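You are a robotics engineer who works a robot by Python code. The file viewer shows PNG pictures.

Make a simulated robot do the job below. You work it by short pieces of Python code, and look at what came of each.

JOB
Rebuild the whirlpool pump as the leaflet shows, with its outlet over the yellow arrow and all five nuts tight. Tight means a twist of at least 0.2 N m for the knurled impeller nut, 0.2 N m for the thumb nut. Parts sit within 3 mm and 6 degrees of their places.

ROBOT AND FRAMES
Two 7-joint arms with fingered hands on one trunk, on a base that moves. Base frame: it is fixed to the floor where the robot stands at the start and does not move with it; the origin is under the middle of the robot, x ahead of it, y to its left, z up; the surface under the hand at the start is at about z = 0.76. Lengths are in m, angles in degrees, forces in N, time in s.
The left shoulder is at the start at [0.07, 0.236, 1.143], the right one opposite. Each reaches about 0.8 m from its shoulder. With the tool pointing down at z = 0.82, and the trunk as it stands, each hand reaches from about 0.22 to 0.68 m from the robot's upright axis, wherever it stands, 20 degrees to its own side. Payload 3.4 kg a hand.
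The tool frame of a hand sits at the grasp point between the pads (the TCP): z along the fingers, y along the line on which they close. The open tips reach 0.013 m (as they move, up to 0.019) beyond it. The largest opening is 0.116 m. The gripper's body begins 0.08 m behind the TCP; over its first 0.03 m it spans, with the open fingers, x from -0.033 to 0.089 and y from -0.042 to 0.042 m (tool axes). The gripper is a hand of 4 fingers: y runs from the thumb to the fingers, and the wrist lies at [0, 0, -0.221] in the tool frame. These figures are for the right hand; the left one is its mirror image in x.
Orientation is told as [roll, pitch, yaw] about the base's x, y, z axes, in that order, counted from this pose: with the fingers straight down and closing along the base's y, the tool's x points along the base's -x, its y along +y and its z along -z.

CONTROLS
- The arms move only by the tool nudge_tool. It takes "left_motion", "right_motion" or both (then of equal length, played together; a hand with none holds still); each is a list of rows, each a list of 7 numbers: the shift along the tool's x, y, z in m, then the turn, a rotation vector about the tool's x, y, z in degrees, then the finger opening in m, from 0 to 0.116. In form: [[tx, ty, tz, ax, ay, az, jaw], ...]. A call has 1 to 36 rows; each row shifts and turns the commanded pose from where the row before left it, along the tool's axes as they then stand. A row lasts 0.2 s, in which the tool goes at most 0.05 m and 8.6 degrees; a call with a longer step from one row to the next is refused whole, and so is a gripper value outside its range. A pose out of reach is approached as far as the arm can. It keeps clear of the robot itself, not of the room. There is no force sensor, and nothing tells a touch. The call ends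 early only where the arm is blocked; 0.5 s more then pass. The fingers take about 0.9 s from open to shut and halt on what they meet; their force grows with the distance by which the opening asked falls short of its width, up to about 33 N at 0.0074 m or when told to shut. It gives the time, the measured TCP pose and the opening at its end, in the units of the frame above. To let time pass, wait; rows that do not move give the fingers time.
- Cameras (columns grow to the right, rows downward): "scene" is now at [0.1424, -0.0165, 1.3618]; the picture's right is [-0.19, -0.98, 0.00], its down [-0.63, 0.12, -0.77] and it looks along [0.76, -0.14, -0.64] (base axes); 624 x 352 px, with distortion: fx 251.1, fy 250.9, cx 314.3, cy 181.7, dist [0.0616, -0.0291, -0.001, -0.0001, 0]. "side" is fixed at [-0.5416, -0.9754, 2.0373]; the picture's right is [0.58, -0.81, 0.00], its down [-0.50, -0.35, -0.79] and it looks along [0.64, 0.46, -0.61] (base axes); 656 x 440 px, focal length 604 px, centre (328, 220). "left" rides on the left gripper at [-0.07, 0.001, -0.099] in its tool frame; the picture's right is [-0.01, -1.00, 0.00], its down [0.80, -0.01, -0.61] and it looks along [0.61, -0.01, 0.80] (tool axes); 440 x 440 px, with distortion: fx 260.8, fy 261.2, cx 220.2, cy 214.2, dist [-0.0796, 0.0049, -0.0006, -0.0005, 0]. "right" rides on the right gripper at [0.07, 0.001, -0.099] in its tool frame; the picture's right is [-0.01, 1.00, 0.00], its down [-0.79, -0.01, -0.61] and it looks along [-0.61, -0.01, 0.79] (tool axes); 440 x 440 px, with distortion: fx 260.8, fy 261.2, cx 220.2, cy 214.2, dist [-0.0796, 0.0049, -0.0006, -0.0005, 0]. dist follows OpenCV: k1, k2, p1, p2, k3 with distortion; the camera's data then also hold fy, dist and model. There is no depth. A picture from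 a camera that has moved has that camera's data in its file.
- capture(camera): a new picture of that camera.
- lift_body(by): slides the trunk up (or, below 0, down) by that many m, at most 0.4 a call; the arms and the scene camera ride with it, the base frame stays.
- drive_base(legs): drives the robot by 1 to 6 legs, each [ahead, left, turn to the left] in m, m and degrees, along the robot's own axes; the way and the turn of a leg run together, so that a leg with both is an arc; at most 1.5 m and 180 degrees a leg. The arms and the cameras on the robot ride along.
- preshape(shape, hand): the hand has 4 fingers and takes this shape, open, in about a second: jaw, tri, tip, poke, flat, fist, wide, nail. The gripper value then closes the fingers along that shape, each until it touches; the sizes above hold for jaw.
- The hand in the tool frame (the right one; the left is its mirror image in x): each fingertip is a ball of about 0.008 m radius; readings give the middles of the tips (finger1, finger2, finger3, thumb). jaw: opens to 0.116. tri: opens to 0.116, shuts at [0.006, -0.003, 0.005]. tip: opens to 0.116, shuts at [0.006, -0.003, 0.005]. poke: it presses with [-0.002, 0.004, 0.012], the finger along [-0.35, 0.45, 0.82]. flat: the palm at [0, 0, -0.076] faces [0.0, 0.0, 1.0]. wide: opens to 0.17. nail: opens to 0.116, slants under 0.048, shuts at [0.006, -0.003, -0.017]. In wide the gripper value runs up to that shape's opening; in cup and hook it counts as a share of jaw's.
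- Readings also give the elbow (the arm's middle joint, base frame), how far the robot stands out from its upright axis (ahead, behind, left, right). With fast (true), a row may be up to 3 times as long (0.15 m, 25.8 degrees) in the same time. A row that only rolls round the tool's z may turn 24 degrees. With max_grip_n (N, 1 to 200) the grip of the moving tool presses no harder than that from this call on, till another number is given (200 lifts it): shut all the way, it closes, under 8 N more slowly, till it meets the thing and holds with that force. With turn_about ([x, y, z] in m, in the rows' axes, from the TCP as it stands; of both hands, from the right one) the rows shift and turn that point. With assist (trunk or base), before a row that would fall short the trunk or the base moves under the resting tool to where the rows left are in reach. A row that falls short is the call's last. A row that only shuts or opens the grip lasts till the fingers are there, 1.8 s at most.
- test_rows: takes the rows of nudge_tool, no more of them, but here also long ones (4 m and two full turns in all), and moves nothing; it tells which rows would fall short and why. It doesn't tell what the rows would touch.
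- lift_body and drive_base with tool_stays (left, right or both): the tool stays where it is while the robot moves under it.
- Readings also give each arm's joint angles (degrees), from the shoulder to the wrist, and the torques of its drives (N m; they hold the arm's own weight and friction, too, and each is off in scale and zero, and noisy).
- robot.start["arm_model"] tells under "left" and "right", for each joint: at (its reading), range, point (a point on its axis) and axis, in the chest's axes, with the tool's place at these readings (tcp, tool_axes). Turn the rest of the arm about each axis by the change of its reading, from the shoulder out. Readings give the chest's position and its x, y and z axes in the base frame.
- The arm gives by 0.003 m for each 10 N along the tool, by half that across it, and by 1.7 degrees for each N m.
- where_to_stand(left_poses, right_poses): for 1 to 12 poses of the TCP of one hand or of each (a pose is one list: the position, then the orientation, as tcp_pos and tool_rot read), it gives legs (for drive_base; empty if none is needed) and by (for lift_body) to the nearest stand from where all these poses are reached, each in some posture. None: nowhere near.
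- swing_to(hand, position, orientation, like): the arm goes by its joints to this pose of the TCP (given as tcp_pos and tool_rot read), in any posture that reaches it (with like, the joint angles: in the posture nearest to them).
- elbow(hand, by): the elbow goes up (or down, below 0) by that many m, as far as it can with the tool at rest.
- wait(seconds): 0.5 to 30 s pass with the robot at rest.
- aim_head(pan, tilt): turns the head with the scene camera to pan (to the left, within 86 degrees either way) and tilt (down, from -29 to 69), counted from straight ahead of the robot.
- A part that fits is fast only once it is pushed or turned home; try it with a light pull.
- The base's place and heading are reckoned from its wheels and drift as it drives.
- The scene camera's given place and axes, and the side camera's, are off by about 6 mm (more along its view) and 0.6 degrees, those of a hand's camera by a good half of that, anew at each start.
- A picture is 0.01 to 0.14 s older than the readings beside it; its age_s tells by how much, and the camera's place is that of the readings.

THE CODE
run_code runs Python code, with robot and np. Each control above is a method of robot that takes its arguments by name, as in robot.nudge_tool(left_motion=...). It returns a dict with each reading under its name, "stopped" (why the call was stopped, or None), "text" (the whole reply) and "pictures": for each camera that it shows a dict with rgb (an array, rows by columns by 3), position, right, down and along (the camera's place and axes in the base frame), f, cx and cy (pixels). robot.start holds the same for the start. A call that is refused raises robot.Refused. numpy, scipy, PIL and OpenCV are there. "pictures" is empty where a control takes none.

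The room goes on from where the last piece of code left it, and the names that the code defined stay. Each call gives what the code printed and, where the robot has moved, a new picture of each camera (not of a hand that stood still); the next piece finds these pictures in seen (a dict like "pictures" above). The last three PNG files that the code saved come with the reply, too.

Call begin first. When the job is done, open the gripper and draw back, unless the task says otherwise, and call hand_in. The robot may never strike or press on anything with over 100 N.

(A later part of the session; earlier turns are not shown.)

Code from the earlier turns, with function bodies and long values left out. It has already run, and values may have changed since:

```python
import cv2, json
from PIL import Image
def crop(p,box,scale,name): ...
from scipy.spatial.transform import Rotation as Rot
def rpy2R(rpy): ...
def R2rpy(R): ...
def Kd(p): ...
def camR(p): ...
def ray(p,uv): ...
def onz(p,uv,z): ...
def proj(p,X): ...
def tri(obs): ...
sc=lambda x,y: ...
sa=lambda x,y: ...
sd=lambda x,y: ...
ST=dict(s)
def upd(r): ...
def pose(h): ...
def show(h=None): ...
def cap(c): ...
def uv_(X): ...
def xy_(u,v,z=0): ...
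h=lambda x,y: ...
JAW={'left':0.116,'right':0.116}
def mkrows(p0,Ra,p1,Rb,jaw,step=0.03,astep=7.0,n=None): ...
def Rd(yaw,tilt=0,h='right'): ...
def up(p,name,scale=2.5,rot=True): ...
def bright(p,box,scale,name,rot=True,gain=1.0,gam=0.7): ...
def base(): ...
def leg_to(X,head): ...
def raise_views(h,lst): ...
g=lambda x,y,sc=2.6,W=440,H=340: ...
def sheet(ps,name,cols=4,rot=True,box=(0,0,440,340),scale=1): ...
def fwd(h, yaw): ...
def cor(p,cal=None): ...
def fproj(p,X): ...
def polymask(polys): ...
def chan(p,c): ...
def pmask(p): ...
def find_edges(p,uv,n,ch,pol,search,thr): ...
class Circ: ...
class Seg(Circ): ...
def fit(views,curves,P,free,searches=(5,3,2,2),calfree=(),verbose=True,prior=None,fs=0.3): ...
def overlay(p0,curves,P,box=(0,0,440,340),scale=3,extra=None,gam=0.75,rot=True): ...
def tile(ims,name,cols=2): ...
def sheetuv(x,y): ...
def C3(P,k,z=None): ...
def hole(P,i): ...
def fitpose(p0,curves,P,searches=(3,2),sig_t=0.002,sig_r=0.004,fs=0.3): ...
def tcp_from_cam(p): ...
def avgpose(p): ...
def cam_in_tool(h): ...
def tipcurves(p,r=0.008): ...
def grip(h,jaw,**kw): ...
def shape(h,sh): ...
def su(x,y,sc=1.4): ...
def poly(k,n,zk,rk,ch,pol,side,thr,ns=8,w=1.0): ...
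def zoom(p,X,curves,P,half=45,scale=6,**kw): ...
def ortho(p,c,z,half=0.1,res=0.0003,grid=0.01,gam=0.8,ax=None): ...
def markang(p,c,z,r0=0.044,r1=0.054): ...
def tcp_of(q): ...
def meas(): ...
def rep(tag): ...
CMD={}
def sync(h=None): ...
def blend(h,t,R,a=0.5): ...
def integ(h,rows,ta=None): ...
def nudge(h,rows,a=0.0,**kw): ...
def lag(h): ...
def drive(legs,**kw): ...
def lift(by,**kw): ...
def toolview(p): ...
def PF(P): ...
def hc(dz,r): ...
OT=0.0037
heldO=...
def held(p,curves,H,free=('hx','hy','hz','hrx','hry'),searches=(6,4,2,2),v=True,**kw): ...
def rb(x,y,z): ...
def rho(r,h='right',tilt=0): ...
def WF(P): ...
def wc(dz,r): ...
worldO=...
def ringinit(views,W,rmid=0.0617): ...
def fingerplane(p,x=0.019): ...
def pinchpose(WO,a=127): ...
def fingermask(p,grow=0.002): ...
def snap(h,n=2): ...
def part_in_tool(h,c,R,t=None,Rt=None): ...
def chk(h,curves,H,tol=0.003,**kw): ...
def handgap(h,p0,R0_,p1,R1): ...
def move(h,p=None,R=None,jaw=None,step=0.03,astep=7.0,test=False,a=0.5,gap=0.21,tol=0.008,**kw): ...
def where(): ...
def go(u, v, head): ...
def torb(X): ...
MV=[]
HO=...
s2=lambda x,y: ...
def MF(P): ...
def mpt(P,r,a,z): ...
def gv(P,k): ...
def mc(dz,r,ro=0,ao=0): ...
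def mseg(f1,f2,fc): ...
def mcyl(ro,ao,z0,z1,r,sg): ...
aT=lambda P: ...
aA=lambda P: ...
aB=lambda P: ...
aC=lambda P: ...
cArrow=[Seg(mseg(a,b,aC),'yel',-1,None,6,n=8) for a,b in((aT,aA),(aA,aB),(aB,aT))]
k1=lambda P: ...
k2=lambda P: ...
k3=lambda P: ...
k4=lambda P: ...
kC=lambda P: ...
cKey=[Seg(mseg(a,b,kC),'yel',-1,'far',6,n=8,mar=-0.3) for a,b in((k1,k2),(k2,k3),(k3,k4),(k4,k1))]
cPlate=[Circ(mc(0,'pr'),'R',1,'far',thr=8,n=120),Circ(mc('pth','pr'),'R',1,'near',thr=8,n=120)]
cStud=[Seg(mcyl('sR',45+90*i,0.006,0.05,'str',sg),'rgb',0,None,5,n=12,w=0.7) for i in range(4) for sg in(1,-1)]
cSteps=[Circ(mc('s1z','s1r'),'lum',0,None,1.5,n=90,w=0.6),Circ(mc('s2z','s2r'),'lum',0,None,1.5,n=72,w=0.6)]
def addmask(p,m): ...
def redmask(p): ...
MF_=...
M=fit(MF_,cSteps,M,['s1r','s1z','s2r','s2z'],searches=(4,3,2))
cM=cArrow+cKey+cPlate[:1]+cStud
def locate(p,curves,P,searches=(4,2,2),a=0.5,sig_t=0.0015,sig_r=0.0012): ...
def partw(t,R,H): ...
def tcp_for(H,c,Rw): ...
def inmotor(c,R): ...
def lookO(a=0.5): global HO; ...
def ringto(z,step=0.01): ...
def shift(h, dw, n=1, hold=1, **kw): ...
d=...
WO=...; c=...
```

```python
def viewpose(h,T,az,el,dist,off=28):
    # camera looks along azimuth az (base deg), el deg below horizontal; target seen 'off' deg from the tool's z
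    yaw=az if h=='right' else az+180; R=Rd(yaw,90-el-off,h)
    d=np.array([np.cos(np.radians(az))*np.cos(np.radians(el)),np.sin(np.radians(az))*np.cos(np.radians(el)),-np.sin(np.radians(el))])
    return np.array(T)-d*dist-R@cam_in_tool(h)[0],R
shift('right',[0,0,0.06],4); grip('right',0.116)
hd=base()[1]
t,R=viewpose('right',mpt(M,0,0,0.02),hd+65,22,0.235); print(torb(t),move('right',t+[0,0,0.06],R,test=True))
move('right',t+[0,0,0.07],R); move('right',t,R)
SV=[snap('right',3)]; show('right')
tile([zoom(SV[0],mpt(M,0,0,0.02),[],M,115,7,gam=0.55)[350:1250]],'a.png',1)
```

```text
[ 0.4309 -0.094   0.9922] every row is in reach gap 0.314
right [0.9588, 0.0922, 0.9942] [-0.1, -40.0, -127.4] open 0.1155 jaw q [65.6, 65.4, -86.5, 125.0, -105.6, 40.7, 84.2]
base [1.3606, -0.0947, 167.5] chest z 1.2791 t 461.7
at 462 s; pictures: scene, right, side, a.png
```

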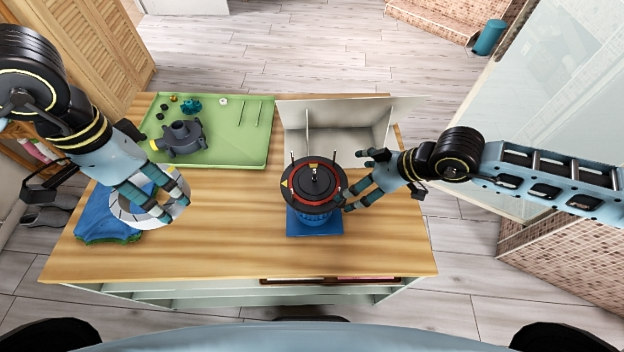

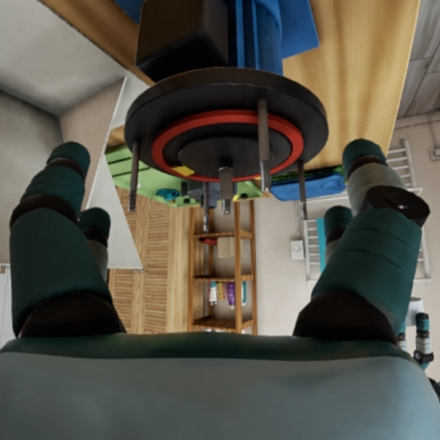

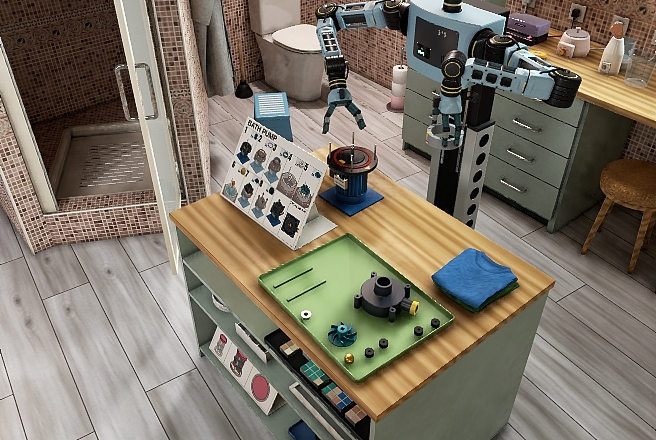

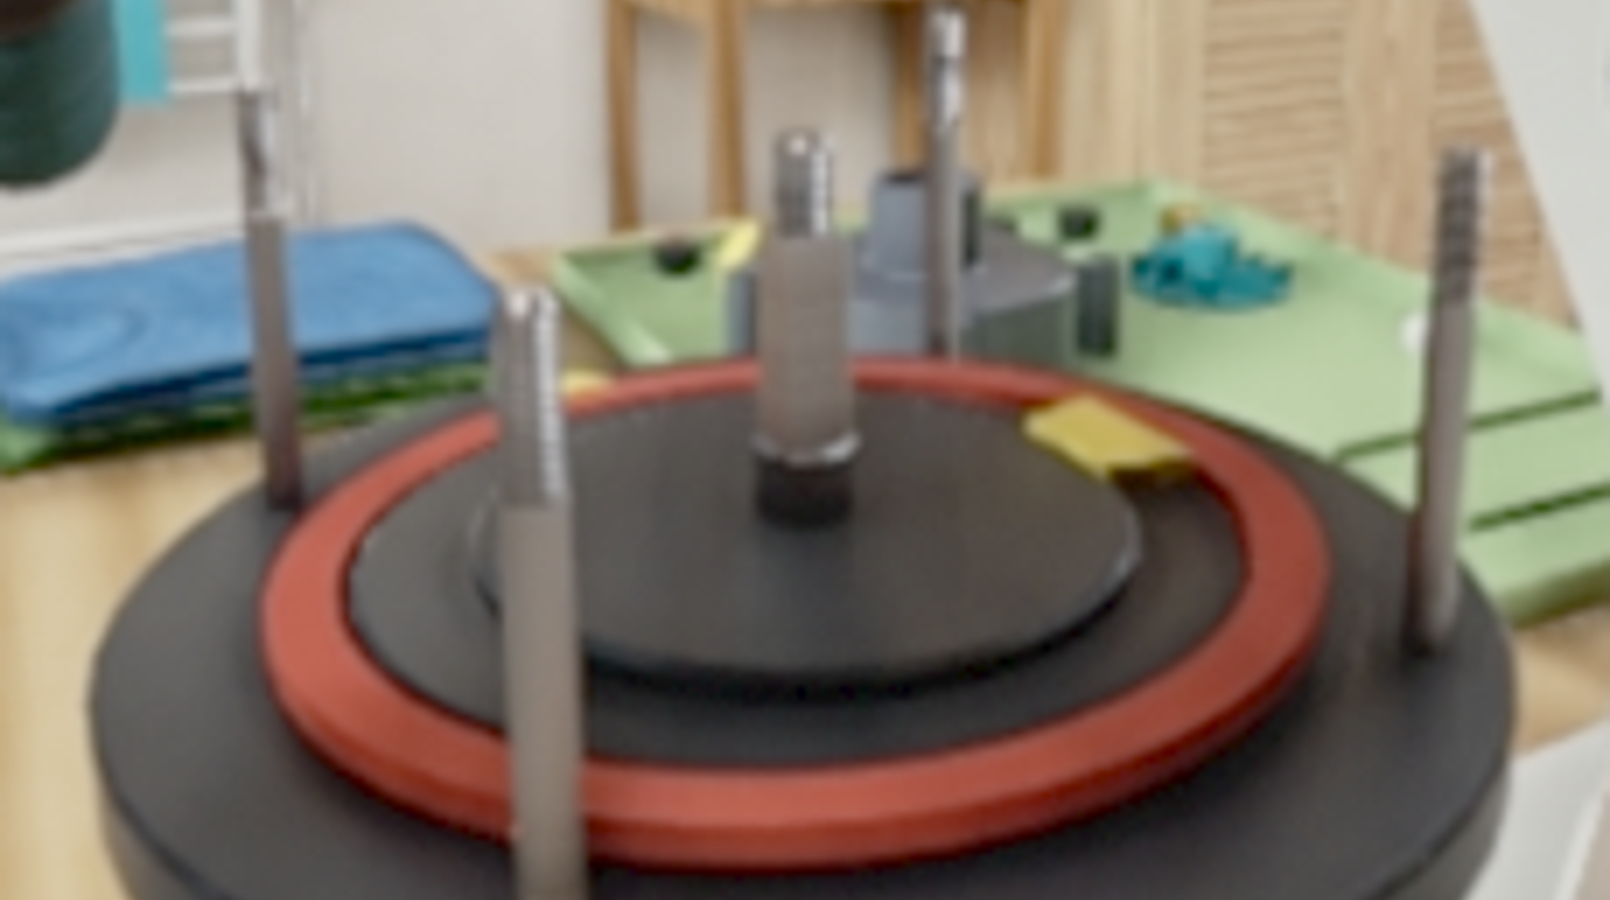

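```python
for az,el,dist in [(hd+20,45,0.20),(hd+110,50,0.19),(hd+170,58,0.19)]:
    t,R=viewpose('right',mpt(M,0,0,0.02),az,el,dist); print(torb(t))
    move('right',t+[0,0,0.03],R); move('right',t,R); SV.append(snap('right',3))
cMf=cArrow+cKey+cPlate+cStud
SQ=[]
for p in SV:
    p['mask0']=pmask(p).copy(); addmask(p,redmask(p)); locate(p,cM,M,a=0); q=locate.q; q['mask']=p['mask0']; SQ.append(q); print(np.round(locate.x*1e3,1),round(locate.m,2))
WO=fit(SQ,worldO,WO,['wx','wy','wz','wrx','wry'],searches=(4,2,2)); c,R=WF(WO); print(inmotor(c,R))
for a in range(0,360,45):
    X=c+R@(mpt(M,0.0617,a,0)-mpt(M,0,0,0)); print(a,round((X[2]-M['mz'])*1e3,1),end='; ')
tile([zoom(q,mpt(M,0,0,0.02),worldO,WO,125,3.6,gam=0.55) for q in SQ],'a.png')
tile([zoom(q,mpt(M,0,0,0.035),[],WO,45,9,gam=0.6)[:,180:630] for q in SQ],'b.png',4)
```

```text
[ 0.4281 -0.023   1.0013]
[ 0.4832 -0.0334  0.9973]
[ 0.493  -0.0046  1.0013]
[-0.3 -0.7 -1.5  0.7 -2.  -1.1] 0.2
[-0.9 -1.2  0.3  2.  -4.9 -0.8] 0.11
[ 0.3 -1.4 -0.7  4.4 -0.1 -0.6] 0.11
[-0.4 -0.6 -0.8 -0.2  0.9 -0.3] 0.13
n 514 med 0.443 per view [0.44, 0.37, 0.51, 0.53]
{'wx': 0.9049, 'wy': 0.0103, 'wz': 0.9249, 'wrx': 0.02, 'wry': 0.0259}
(array([-0.0009,  0.0004,  0.0048]), np.float64(1.8742363837516665), np.float64(-170.98538606339557))
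0 6.6; 45 5.4; 90 3.8; 135 2.9; 180 3.0; 225 4.2; 270 5.8; 315 6.7;
at 473 s; pictures: scene, right, side, a.png, b.png
```

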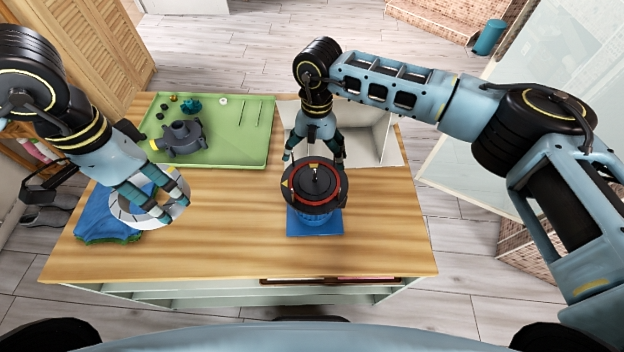

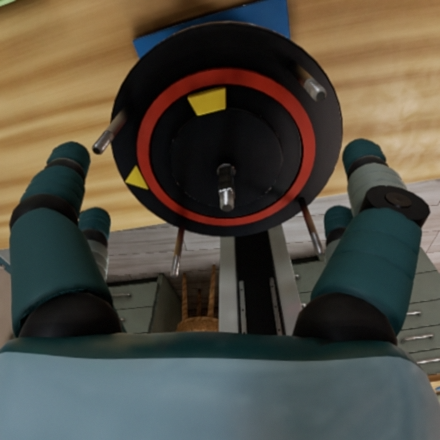

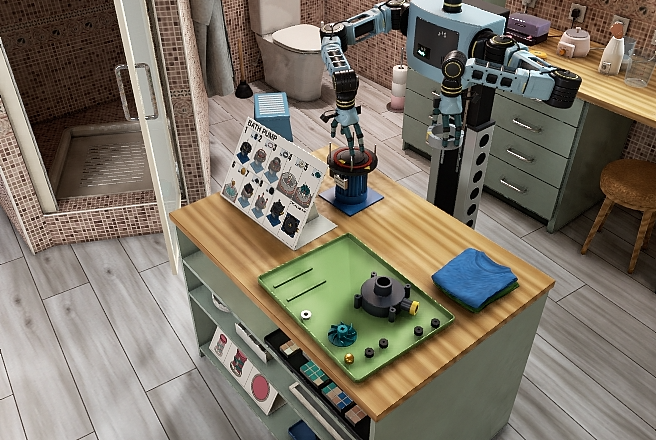

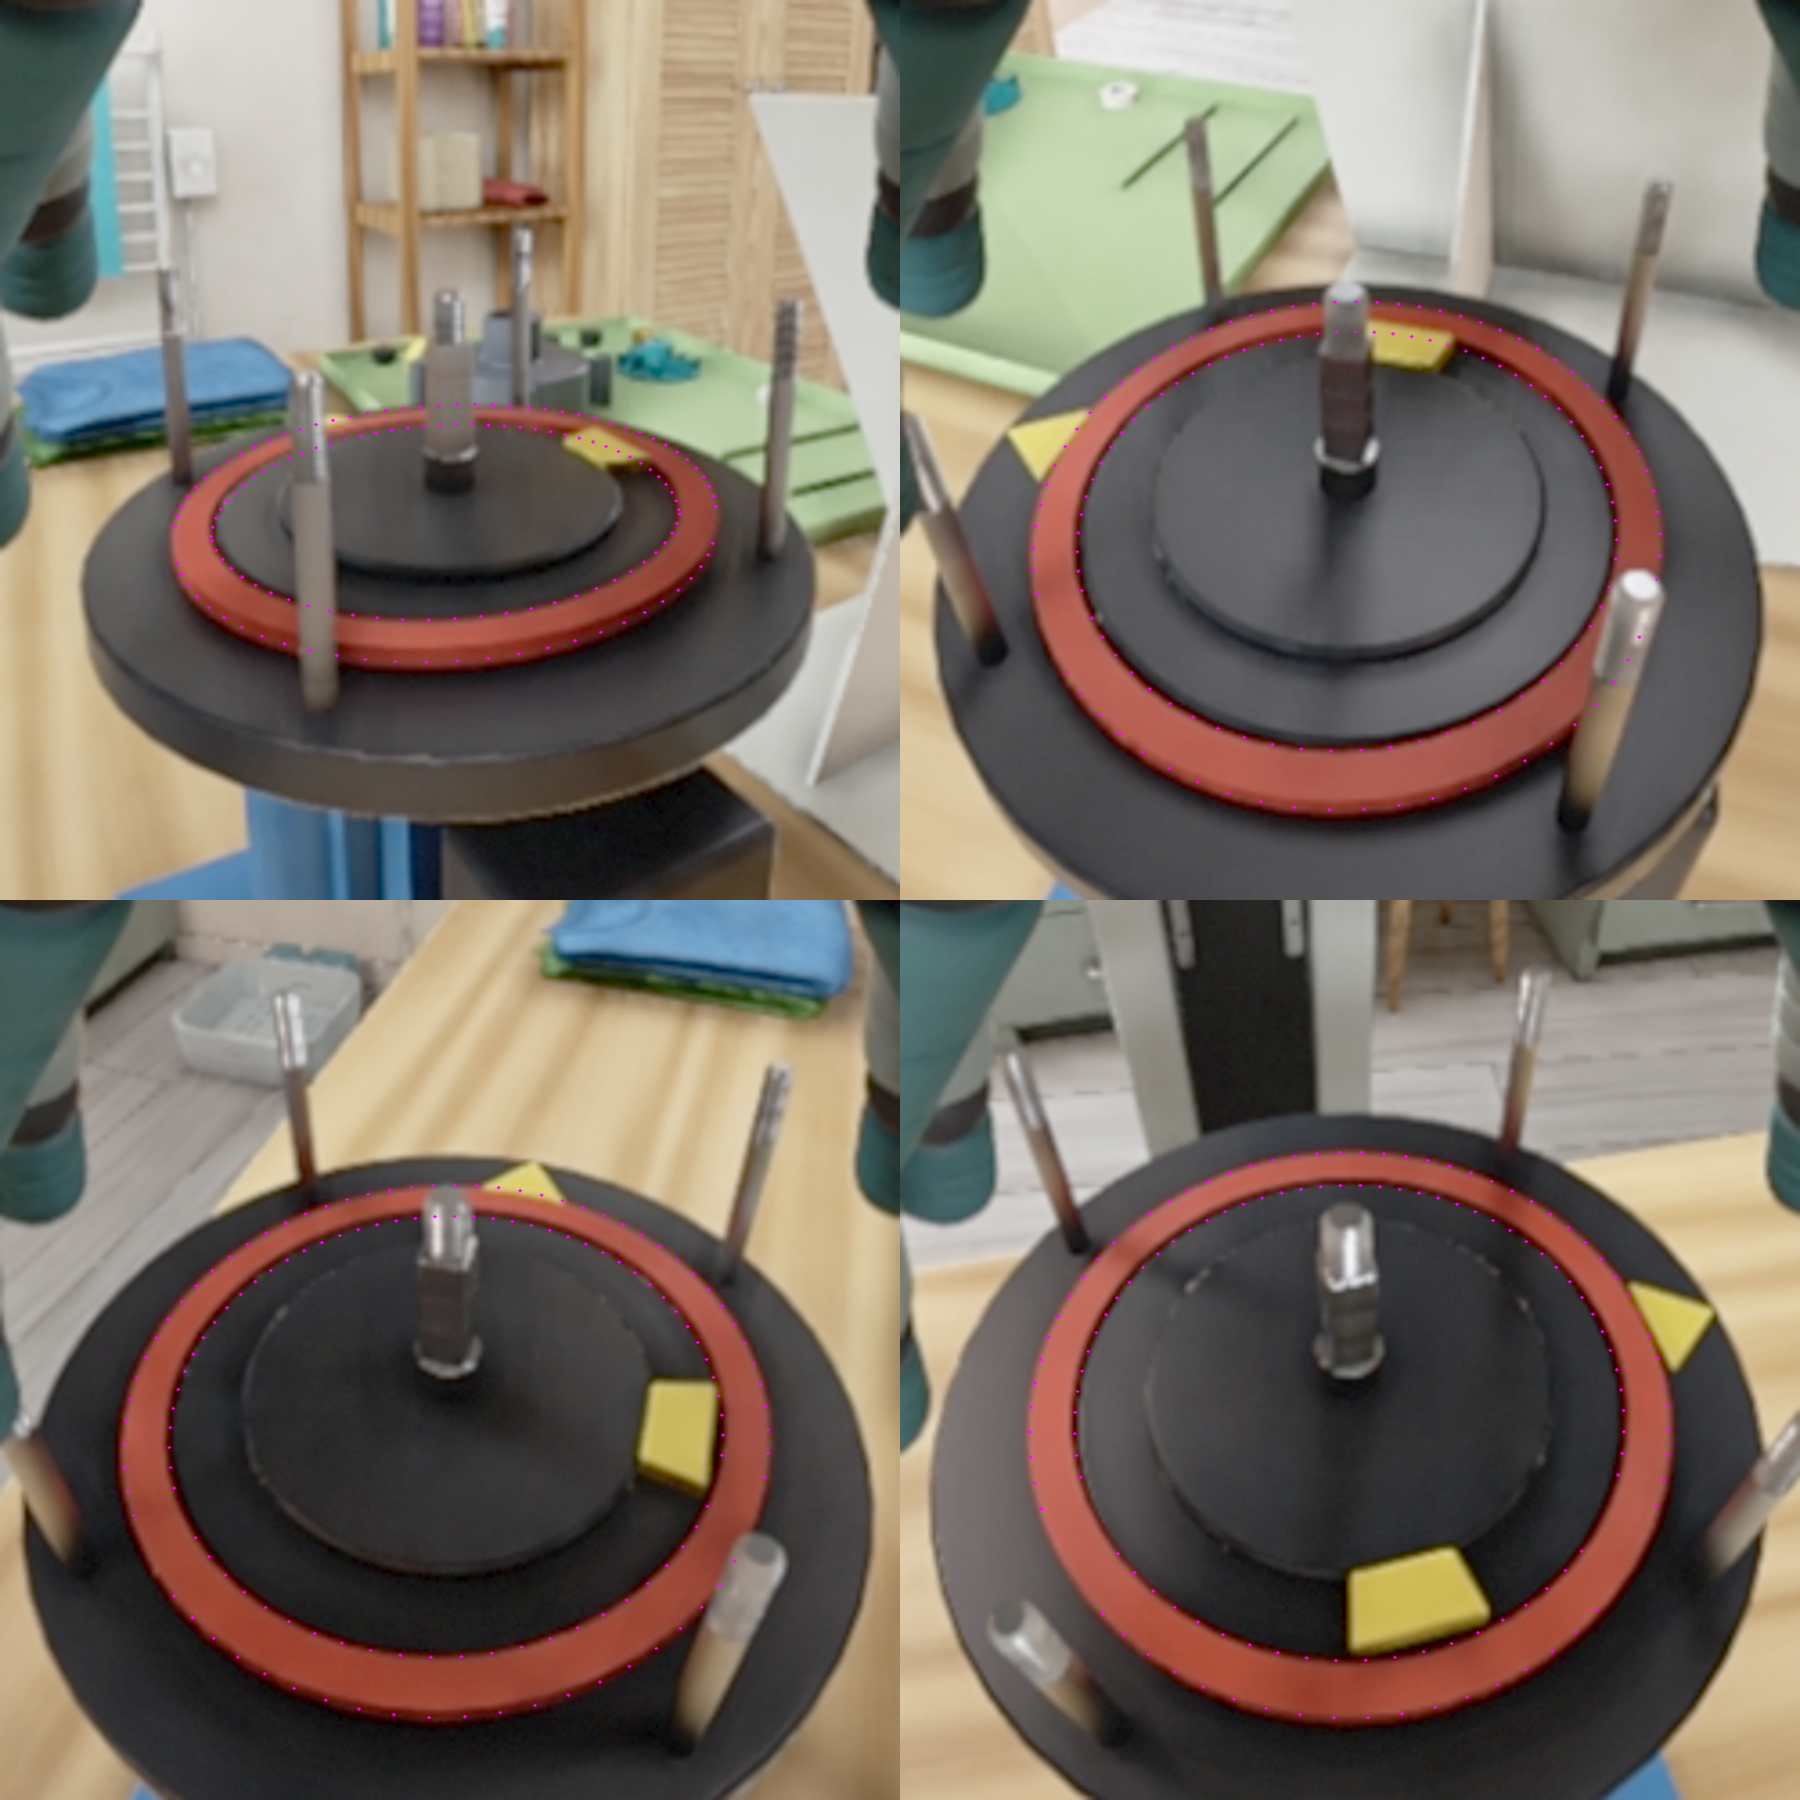

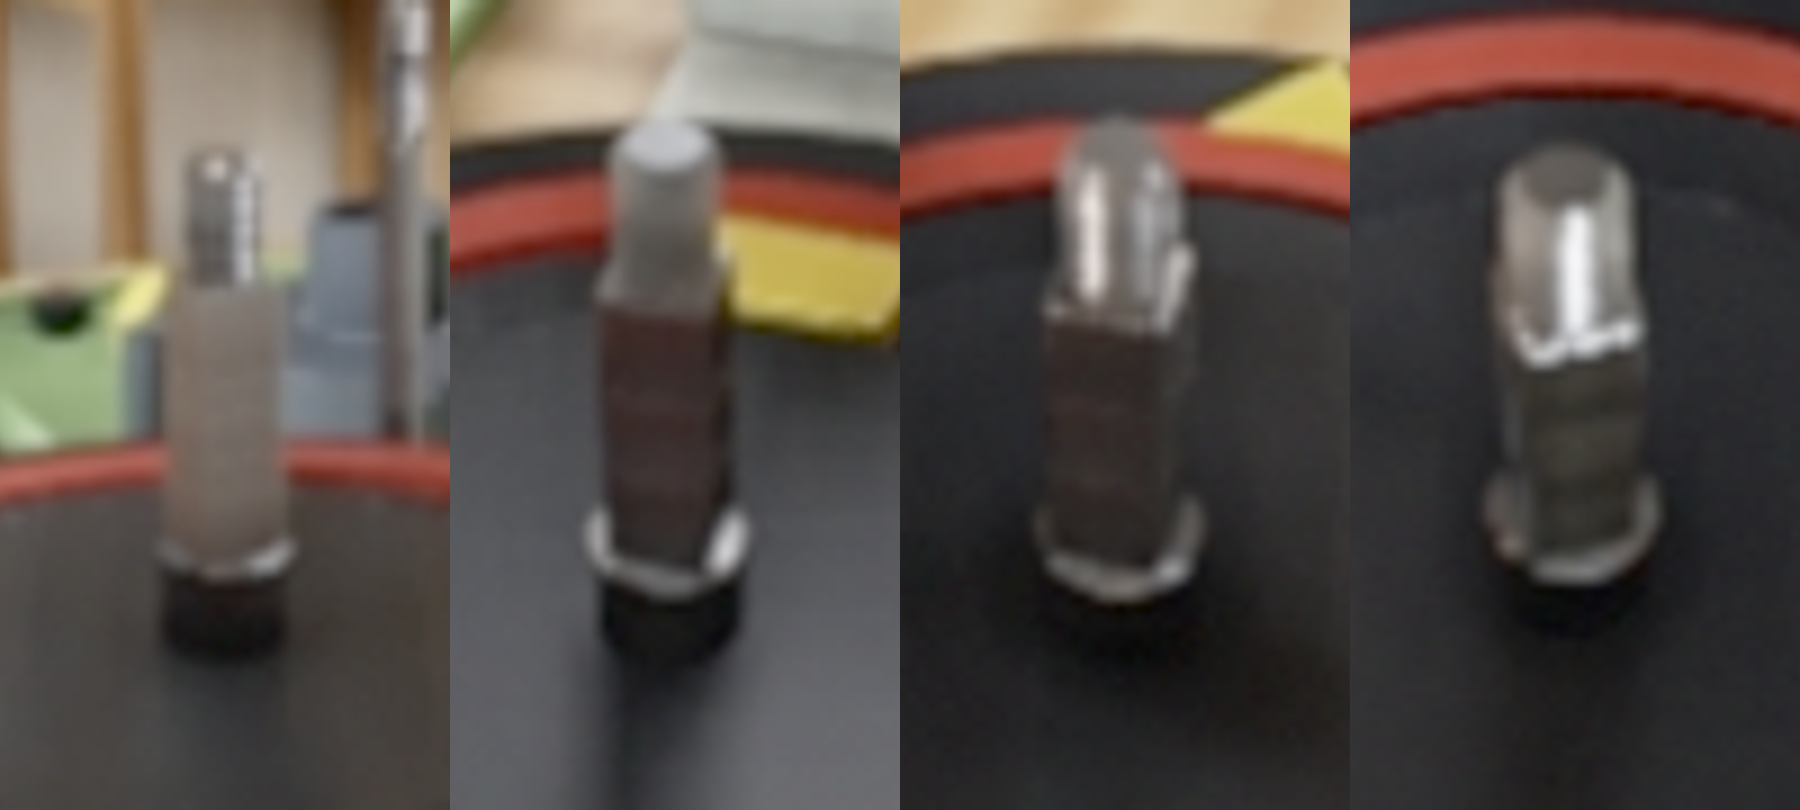

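```python
ka=np.degrees(M['ma'])
move('right',mpt(M,0,0,0.09),Rd(ka+90)); move('right',mpt(M,0,0,0.085),Rd(ka),jaw=0.103)
def lookM(h,curves=None,a=0.5,n=2):
    p=snap(h,n); p['mask0']=pmask(p).copy(); addmask(p,redmask(p)); t,R=locate(p,curves or cM,M,a=a); q=locate.q; q['mask']=p['mask0']
    o,Rm=MF(M); print('tcp in motor',np.round(Rm.T@(t-o)*1e3,2),'cmd',np.round(Rm.T@(CMD[h][0]-o)*1e3,1),'res',round(locate.m,2)); return q,t,R
def ringnow(q):
    global WO
    WO=fit([q],worldO,WO,['wx','wy','wz','wrx','wry'],searches=(5,3,2),verbose=False); d,tl,_=inmotor(*WF(WO)); print('  ring',np.round(d*1e3,1),round(tl,2))
move('right',mpt(M,0,0,0.04),step=0.01); q,t,R=lookM('right'); print(ST['right_fingertips'])
move('right',mpt(M,0.001,160,0.0245),step=0.005,a=0); q,t,R=lookM('right',a=0.3); ringnow(q)
move('right',mpt(M,0.001,160,0.020),step=0.002,a=0); q,t,R=lookM('right',a=0); ringnow(q)
move('right',mpt(M,0.001,340,0.018),step=0.001,a=0); q,t,R=lookM('right',a=0); ringnow(q)
move('right',mpt(M,0.0,340,0.014),step=0.001,a=0,tol=0.012); q,t,R=lookM('right',a=0); ringnow(q); print(ST['right_fingertips'])
Image.fromarray(overlay(q,worldO,WO,gam=0.55)).save('a.png')
```

```text
tcp in motor [ 0.07  0.42 36.08] cmd [-0.3  0.1 37.5] res 0.1
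[[0.0189, 0.0601, 0.0054], [-0.0186, 0.0588, 0.0047], [-0.0193, -0.0591, 0.0049], [0.0179, -0.0593, 0.0035]]
tcp in motor [-1.6   0.88 23.36] cmd [-1.1  0.5 24.2] res 0.11
  ring [-1.1  0.7  5.6] 1.25
tcp in motor [-0.29  0.71 19.57] cmd [-0.9  0.3 20. ] res 0.12
  ring [-0.9  0.5  5.4] 0.29
tcp in motor [ 0.95  0.62 17.76] cmd [ 0.9 -0.3 18. ] res 0.11
  ring [-0.8  0.5  5.4] 0.3
tcp in motor [ 0.7   0.46 15.78] cmd [ 0.  0. 14.] res 0.13
  ring [-0.9  0.5  5.3] 0.4
[[0.019, 0.0594, 0.0041], [-0.0193, 0.0599, 0.0043], [-0.019, -0.0602, 0.0051], [0.0175, -0.0606, 0.0042]]
at 486 s; pictures: scene, right, side, a.png
```

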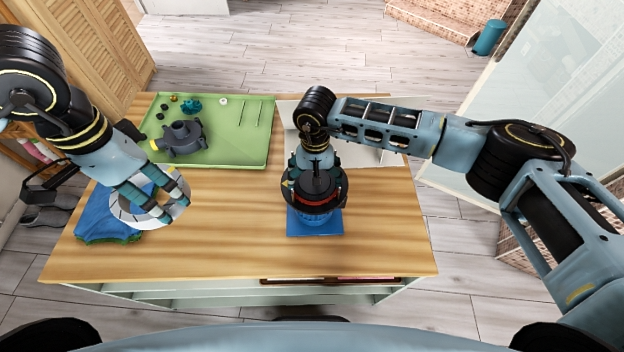

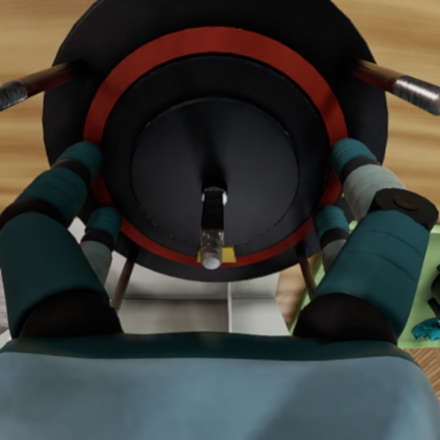

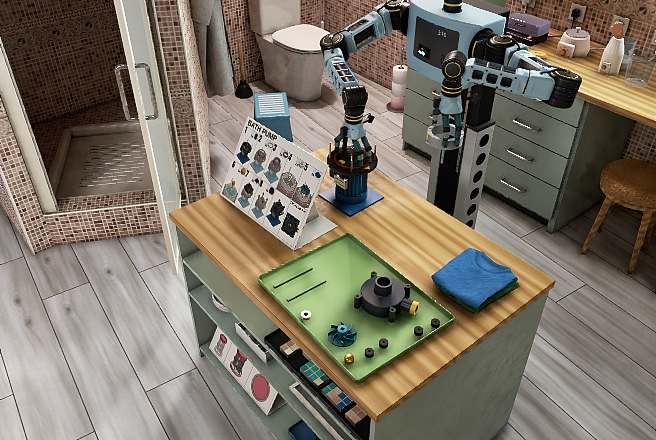

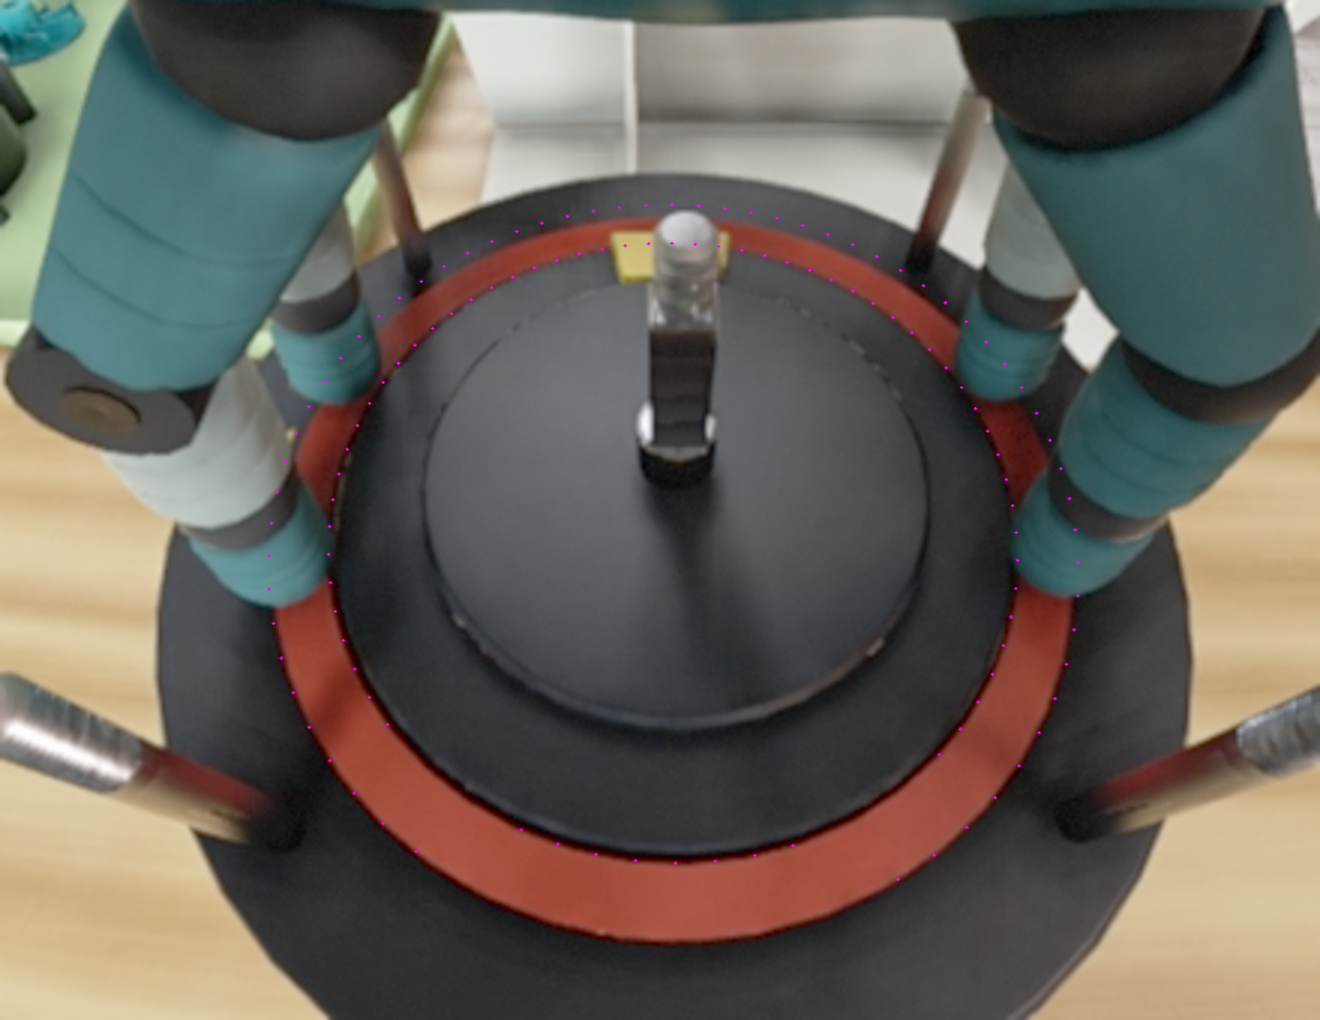

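```python
move('right',mpt(M,0.0,340,0.0115),step=0.001,a=0,tol=0.012); q,t,R=lookM('right',a=0); print(ST['right_fingertips'],ST['right_joint torques'])
move('right',mpt(M,0,0,0.085),step=0.01,jaw=0.103); grip('right',0.116)
SQ=[]
for az,el,dist in [(hd+10,50,0.20),(hd+65,25,0.235),(hd+150,52,0.19)]:
    t,R=viewpose('right',mpt(M,0,0,0.02),az,el,dist)
    move('right',t+[0,0,0.04],R); move('right',t,R); SQ.append(lookM('right',n=3)[0])
c=mpt(M,0,0,0.001)
outO=[worldO[0],Circ(wc(OT,0.0576),'red',1,'near',thr=6)]
WO=fit(SQ,outO,dict(wx=c[0],wy=c[1],wz=c[2],wrx=0,wry=0),['wx','wy','wz','wrx','wry'],searches=(4,2,2)); print(inmotor(*WF(WO)))
tile([zoom(q,mpt(M,0,0,0.02),outO,WO,125,3.6,gam=0.55) for q in SQ],'a.png')
```

```text
tcp in motor [ 0.66  0.33 15.34] cmd [-0.  -0.  11.5] res 0.1
[[0.019, 0.0594, 0.0041], [-0.0192, 0.0597, 0.0052], [-0.0184, -0.0596, 0.0044], [0.0175, -0.0606, 0.0042]] [11.36, -0.74, 2.45, -0.82, -0.01, 0.36, -0.3]
tcp in motor [-37.79  -8.88  81.77] cmd [-38.1  -8.6  83.1] res 0.13
tcp in motor [-43.08 -83.5   77.06] cmd [-43.2 -83.7  77.4] res 0.14
tcp in motor [ 27.59 -12.5   77.42] cmd [ 27.5 -13.3  77.6] res 0.13
n 202 med 0.164 per view [0.27, 0.15, 0.16]
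{'wx': 0.9048, 'wy': 0.0105, 'wz': 0.9226, 'wrx': 0.0017, 'wry': -0.0007}
(array([-0.0007,  0.0002,  0.0025]), np.float64(0.1054884055263857), np.float64(-171.00026176120184))
at 504 s; pictures: scene, right, side, a.png
```

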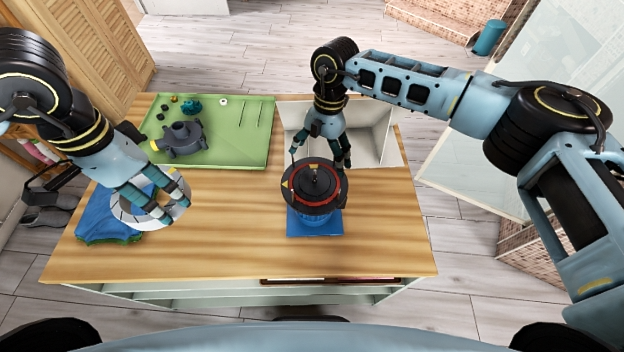

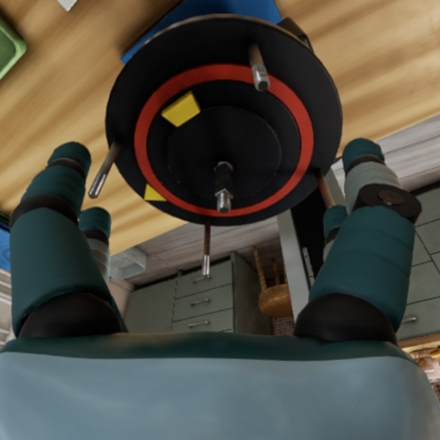

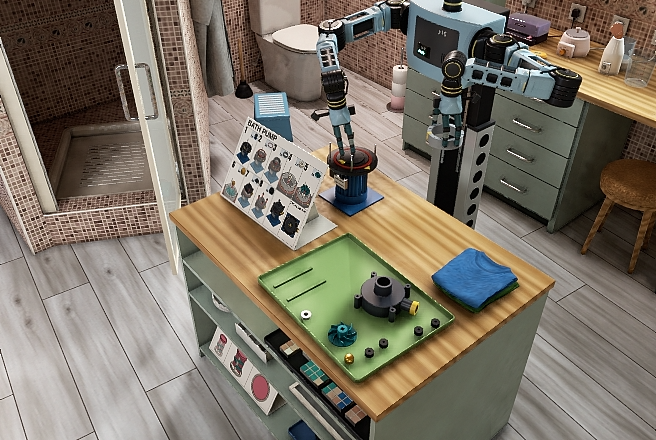

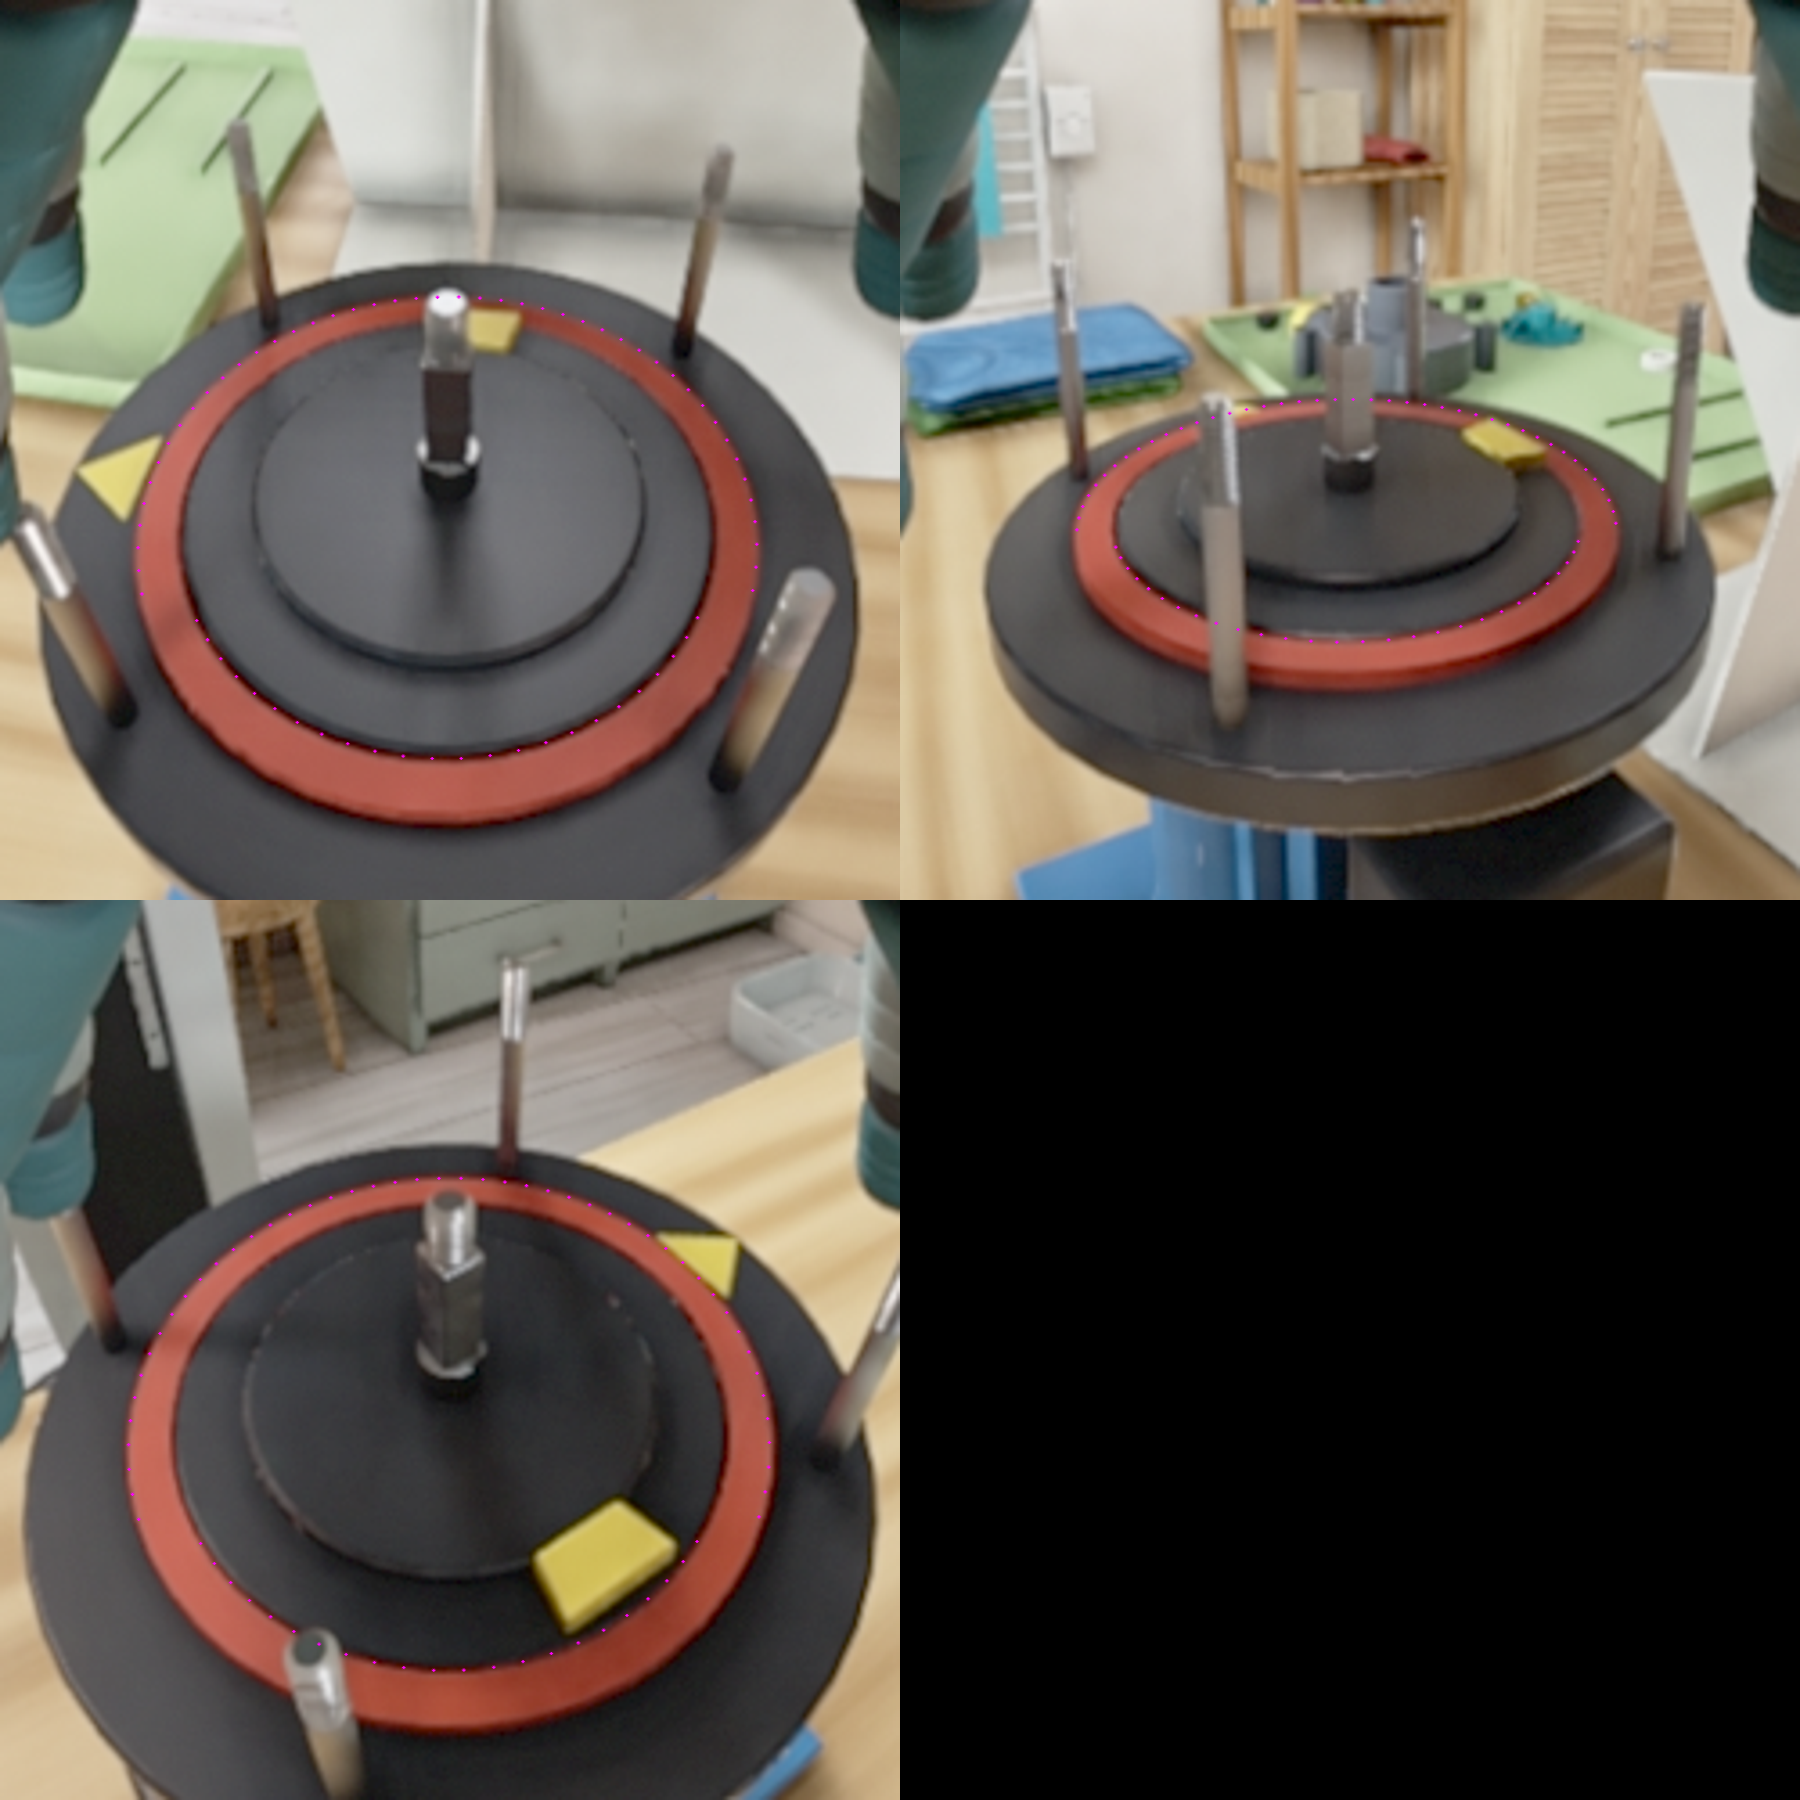

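```python
allM=SV+[dict(q,cor=True) for q in SQ]
QQ=[]
for p in SV: locate(p,cM,M,a=0); QQ.append(locate.q)
for q in SQ: q['mask']=q['mask0']|redmask(q); QQ.append(q)
M.update(pth=-0.012,shz=0.0595,shr=0.004,sqh=0.0042,sqa=0.0,sqz=0.046,colz=0.018,colr=0.006,rz=0.006,rz0=0.0)
M=fit(QQ,cMf,M,['mx','my','mz','ma','pr','pth','str','kz','kro','kri','ka','at','ab','aa','sR'],searches=(3,2,2))
QQ=[fitpose(q,cMf,M,sig_t=0.0005,sig_r=0.001)[0] for q in QQ]
M=fit(QQ,cMf,M,['pr','pth','str','kz','kro','kri','ka','at','ab','aa','sR'],searches=(2,2))
for q in QQ: q['mask']=q['mask0']
def sqedge(k,sg):
    def fn(P,p):
        c,R=MF(P); v=R.T@(c-p['position']); o=np.array([-v[1],v[0],0])*sg; o/=np.linalg.norm(o)
        cs=[np.array([np.cos(a),np.sin(a),0])*P['sqh']*np.sqrt(2) for a in P['sqa']+np.pi/4+np.arange(4)*np.pi/2]
        e=max(cs,key=lambda x:x@o); return c+R@(e+[0,0,0.024]),c+R@(e+[0,0,0.044]),R@o
    return fn
cShaft=[Seg(sqedge(0,sg),'rgb',0,None,2,n=14) for sg in(1,-1)]+[Seg(mcyl(0,0,0.049,0.058,'shr',sg),'rgb',0,None,3,n=8) for sg in(1,-1)]
cTop=[Circ(mc('shz',0.003),'rgb',0,'far',3,n=16,mar=1.0)]+[Circ(mc('stz',0.0022,'sR',45+90*i),'rgb',0,'far',3,n=12,mar=1.0) for i in range(4)]
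M=fit(QQ,cShaft+cTop,M,['sqh','sqa','shr','shz','stz'],searches=(2,2,2))
cRb=[Circ(mc('rz0',0.0658),'red',-1,'near',thr=2,mar=1.5)]
Mr=fit(QQ[4:],cRb,M,['rz0'],searches=(3,2))
M.update(s1r=0.0568,s1z=0.006,s2r=0.0415,s2z=0.010)
tile([zoom(q,mpt(M,0,0,0.035),cShaft+cTop,M,45,9,gam=0.6,extra=[mpt(M,0,0,z) for z in(0.01,0.018,0.046,0.06)]+[mpt(M,M['sqh']*1.414,np.degrees(M['sqa'])+45+90*i,0.046) for i in range(4)])[:,180:630] for q in (QQ[1],QQ[2],QQ[3],QQ[6])],'b.png',4)
tile([zoom(QQ[5],mpt(M,0,0,0.01),cSteps+cRb+cTop,dict(M,rz0=0.0),110,7,gam=0.5)[350:1150],zoom(QQ[4],mpt(M,0,0,0.01),cSteps+cRb+cTop,dict(M,rz0=0.0),110,7,gam=0.5)[350:1400]],'a.png',1)
```

```text
n 1200 med 0.137 per view [0.18, 0.13, 0.12, 0.13, 0.14, 0.14, 0.12]
{'mx': 0.9041, 'my': 0.0108, 'mz': 0.9202, 'ma': 2.9843, 'pr': 0.0881, 'pth': -0.0097, 'str': 0.0028, 'kz': 0.0117, 'kro': 0.0551, 'kri': 0.042, 'ka': 13.2328, 'at': 0.0868, 'ab': 0.0535, 'aa': 55.4988, 'sR': 0.0773}
<string>:104: RuntimeWarning: invalid value encountered in sqrt
n 1181 med 0.131 per view [0.16, 0.11, 0.11, 0.13, 0.15, 0.13, 0.11]
{'pr': 0.0881, 'pth': -0.0098, 'str': 0.0028, 'kz': 0.0117, 'kro': 0.0551, 'kri': 0.042, 'ka': 13.2016, 'at': 0.0865, 'ab': 0.0576, 'aa': 73.9306, 'sR': 0.0773}
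n 388 med 0.366 per view [0.36, 0.3, 0.81, 0.33, 0.26, 0.5, 0.38]
{'sqh': 0.0043, 'sqa': -0.0229, 'shr': 0.0042, 'shz': 0.0599, 'stz': 0.0611}
n 14 med 0.225 per view [9.0, 0.22, 9.0]
{'rz0': 0.0016}
at 504 s; pictures: b.png
```

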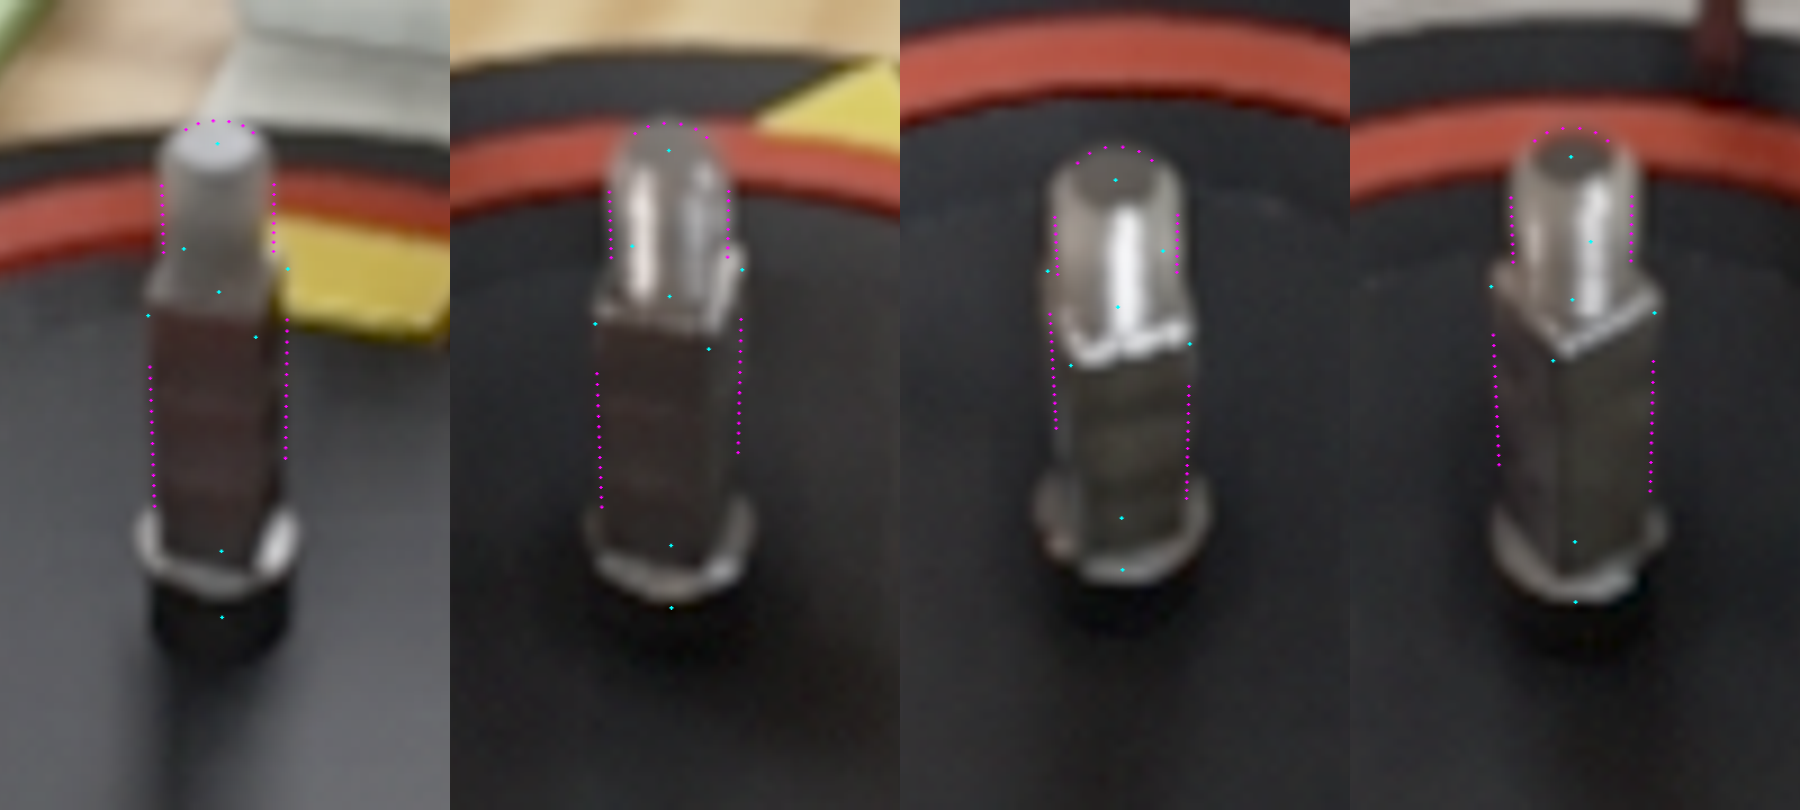

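```python
M.update(at=0.0875,ab=0.072,aa=11.0,sqa=0.0,sqh=0.0042,sqz=0.0475,colz=0.020,kz=0.0115)
for q in QQ: q['mask']=q['mask0']|redmask(q)
M=fit(QQ,cMf,M,['mx','my','mz','ma'],searches=(2,2))
tile([zoom(QQ[5],mpt(M,0,0,0.01),[Circ(mc(0,0.0658),side='near',n=40),Circ(mc(0.006,0.0658),side='near',n=40),Circ(mc(0,'pr'),side='near',n=40),Circ(mc('s2z','s2r'),side='near',n=40),Circ(mc(0.006,'s2r'),side='near',n=40)],M,110,7,gam=0.5)[450:1200]],'a.png',1)
```

```text
n 1248 med 0.144 per view [0.16, 0.13, 0.11, 0.15, 0.17, 0.14, 0.13]
{'mx': 0.9041, 'my': 0.0108, 'mz': 0.9203, 'ma': 2.9843}
at 504 s; pictures: a.png
```

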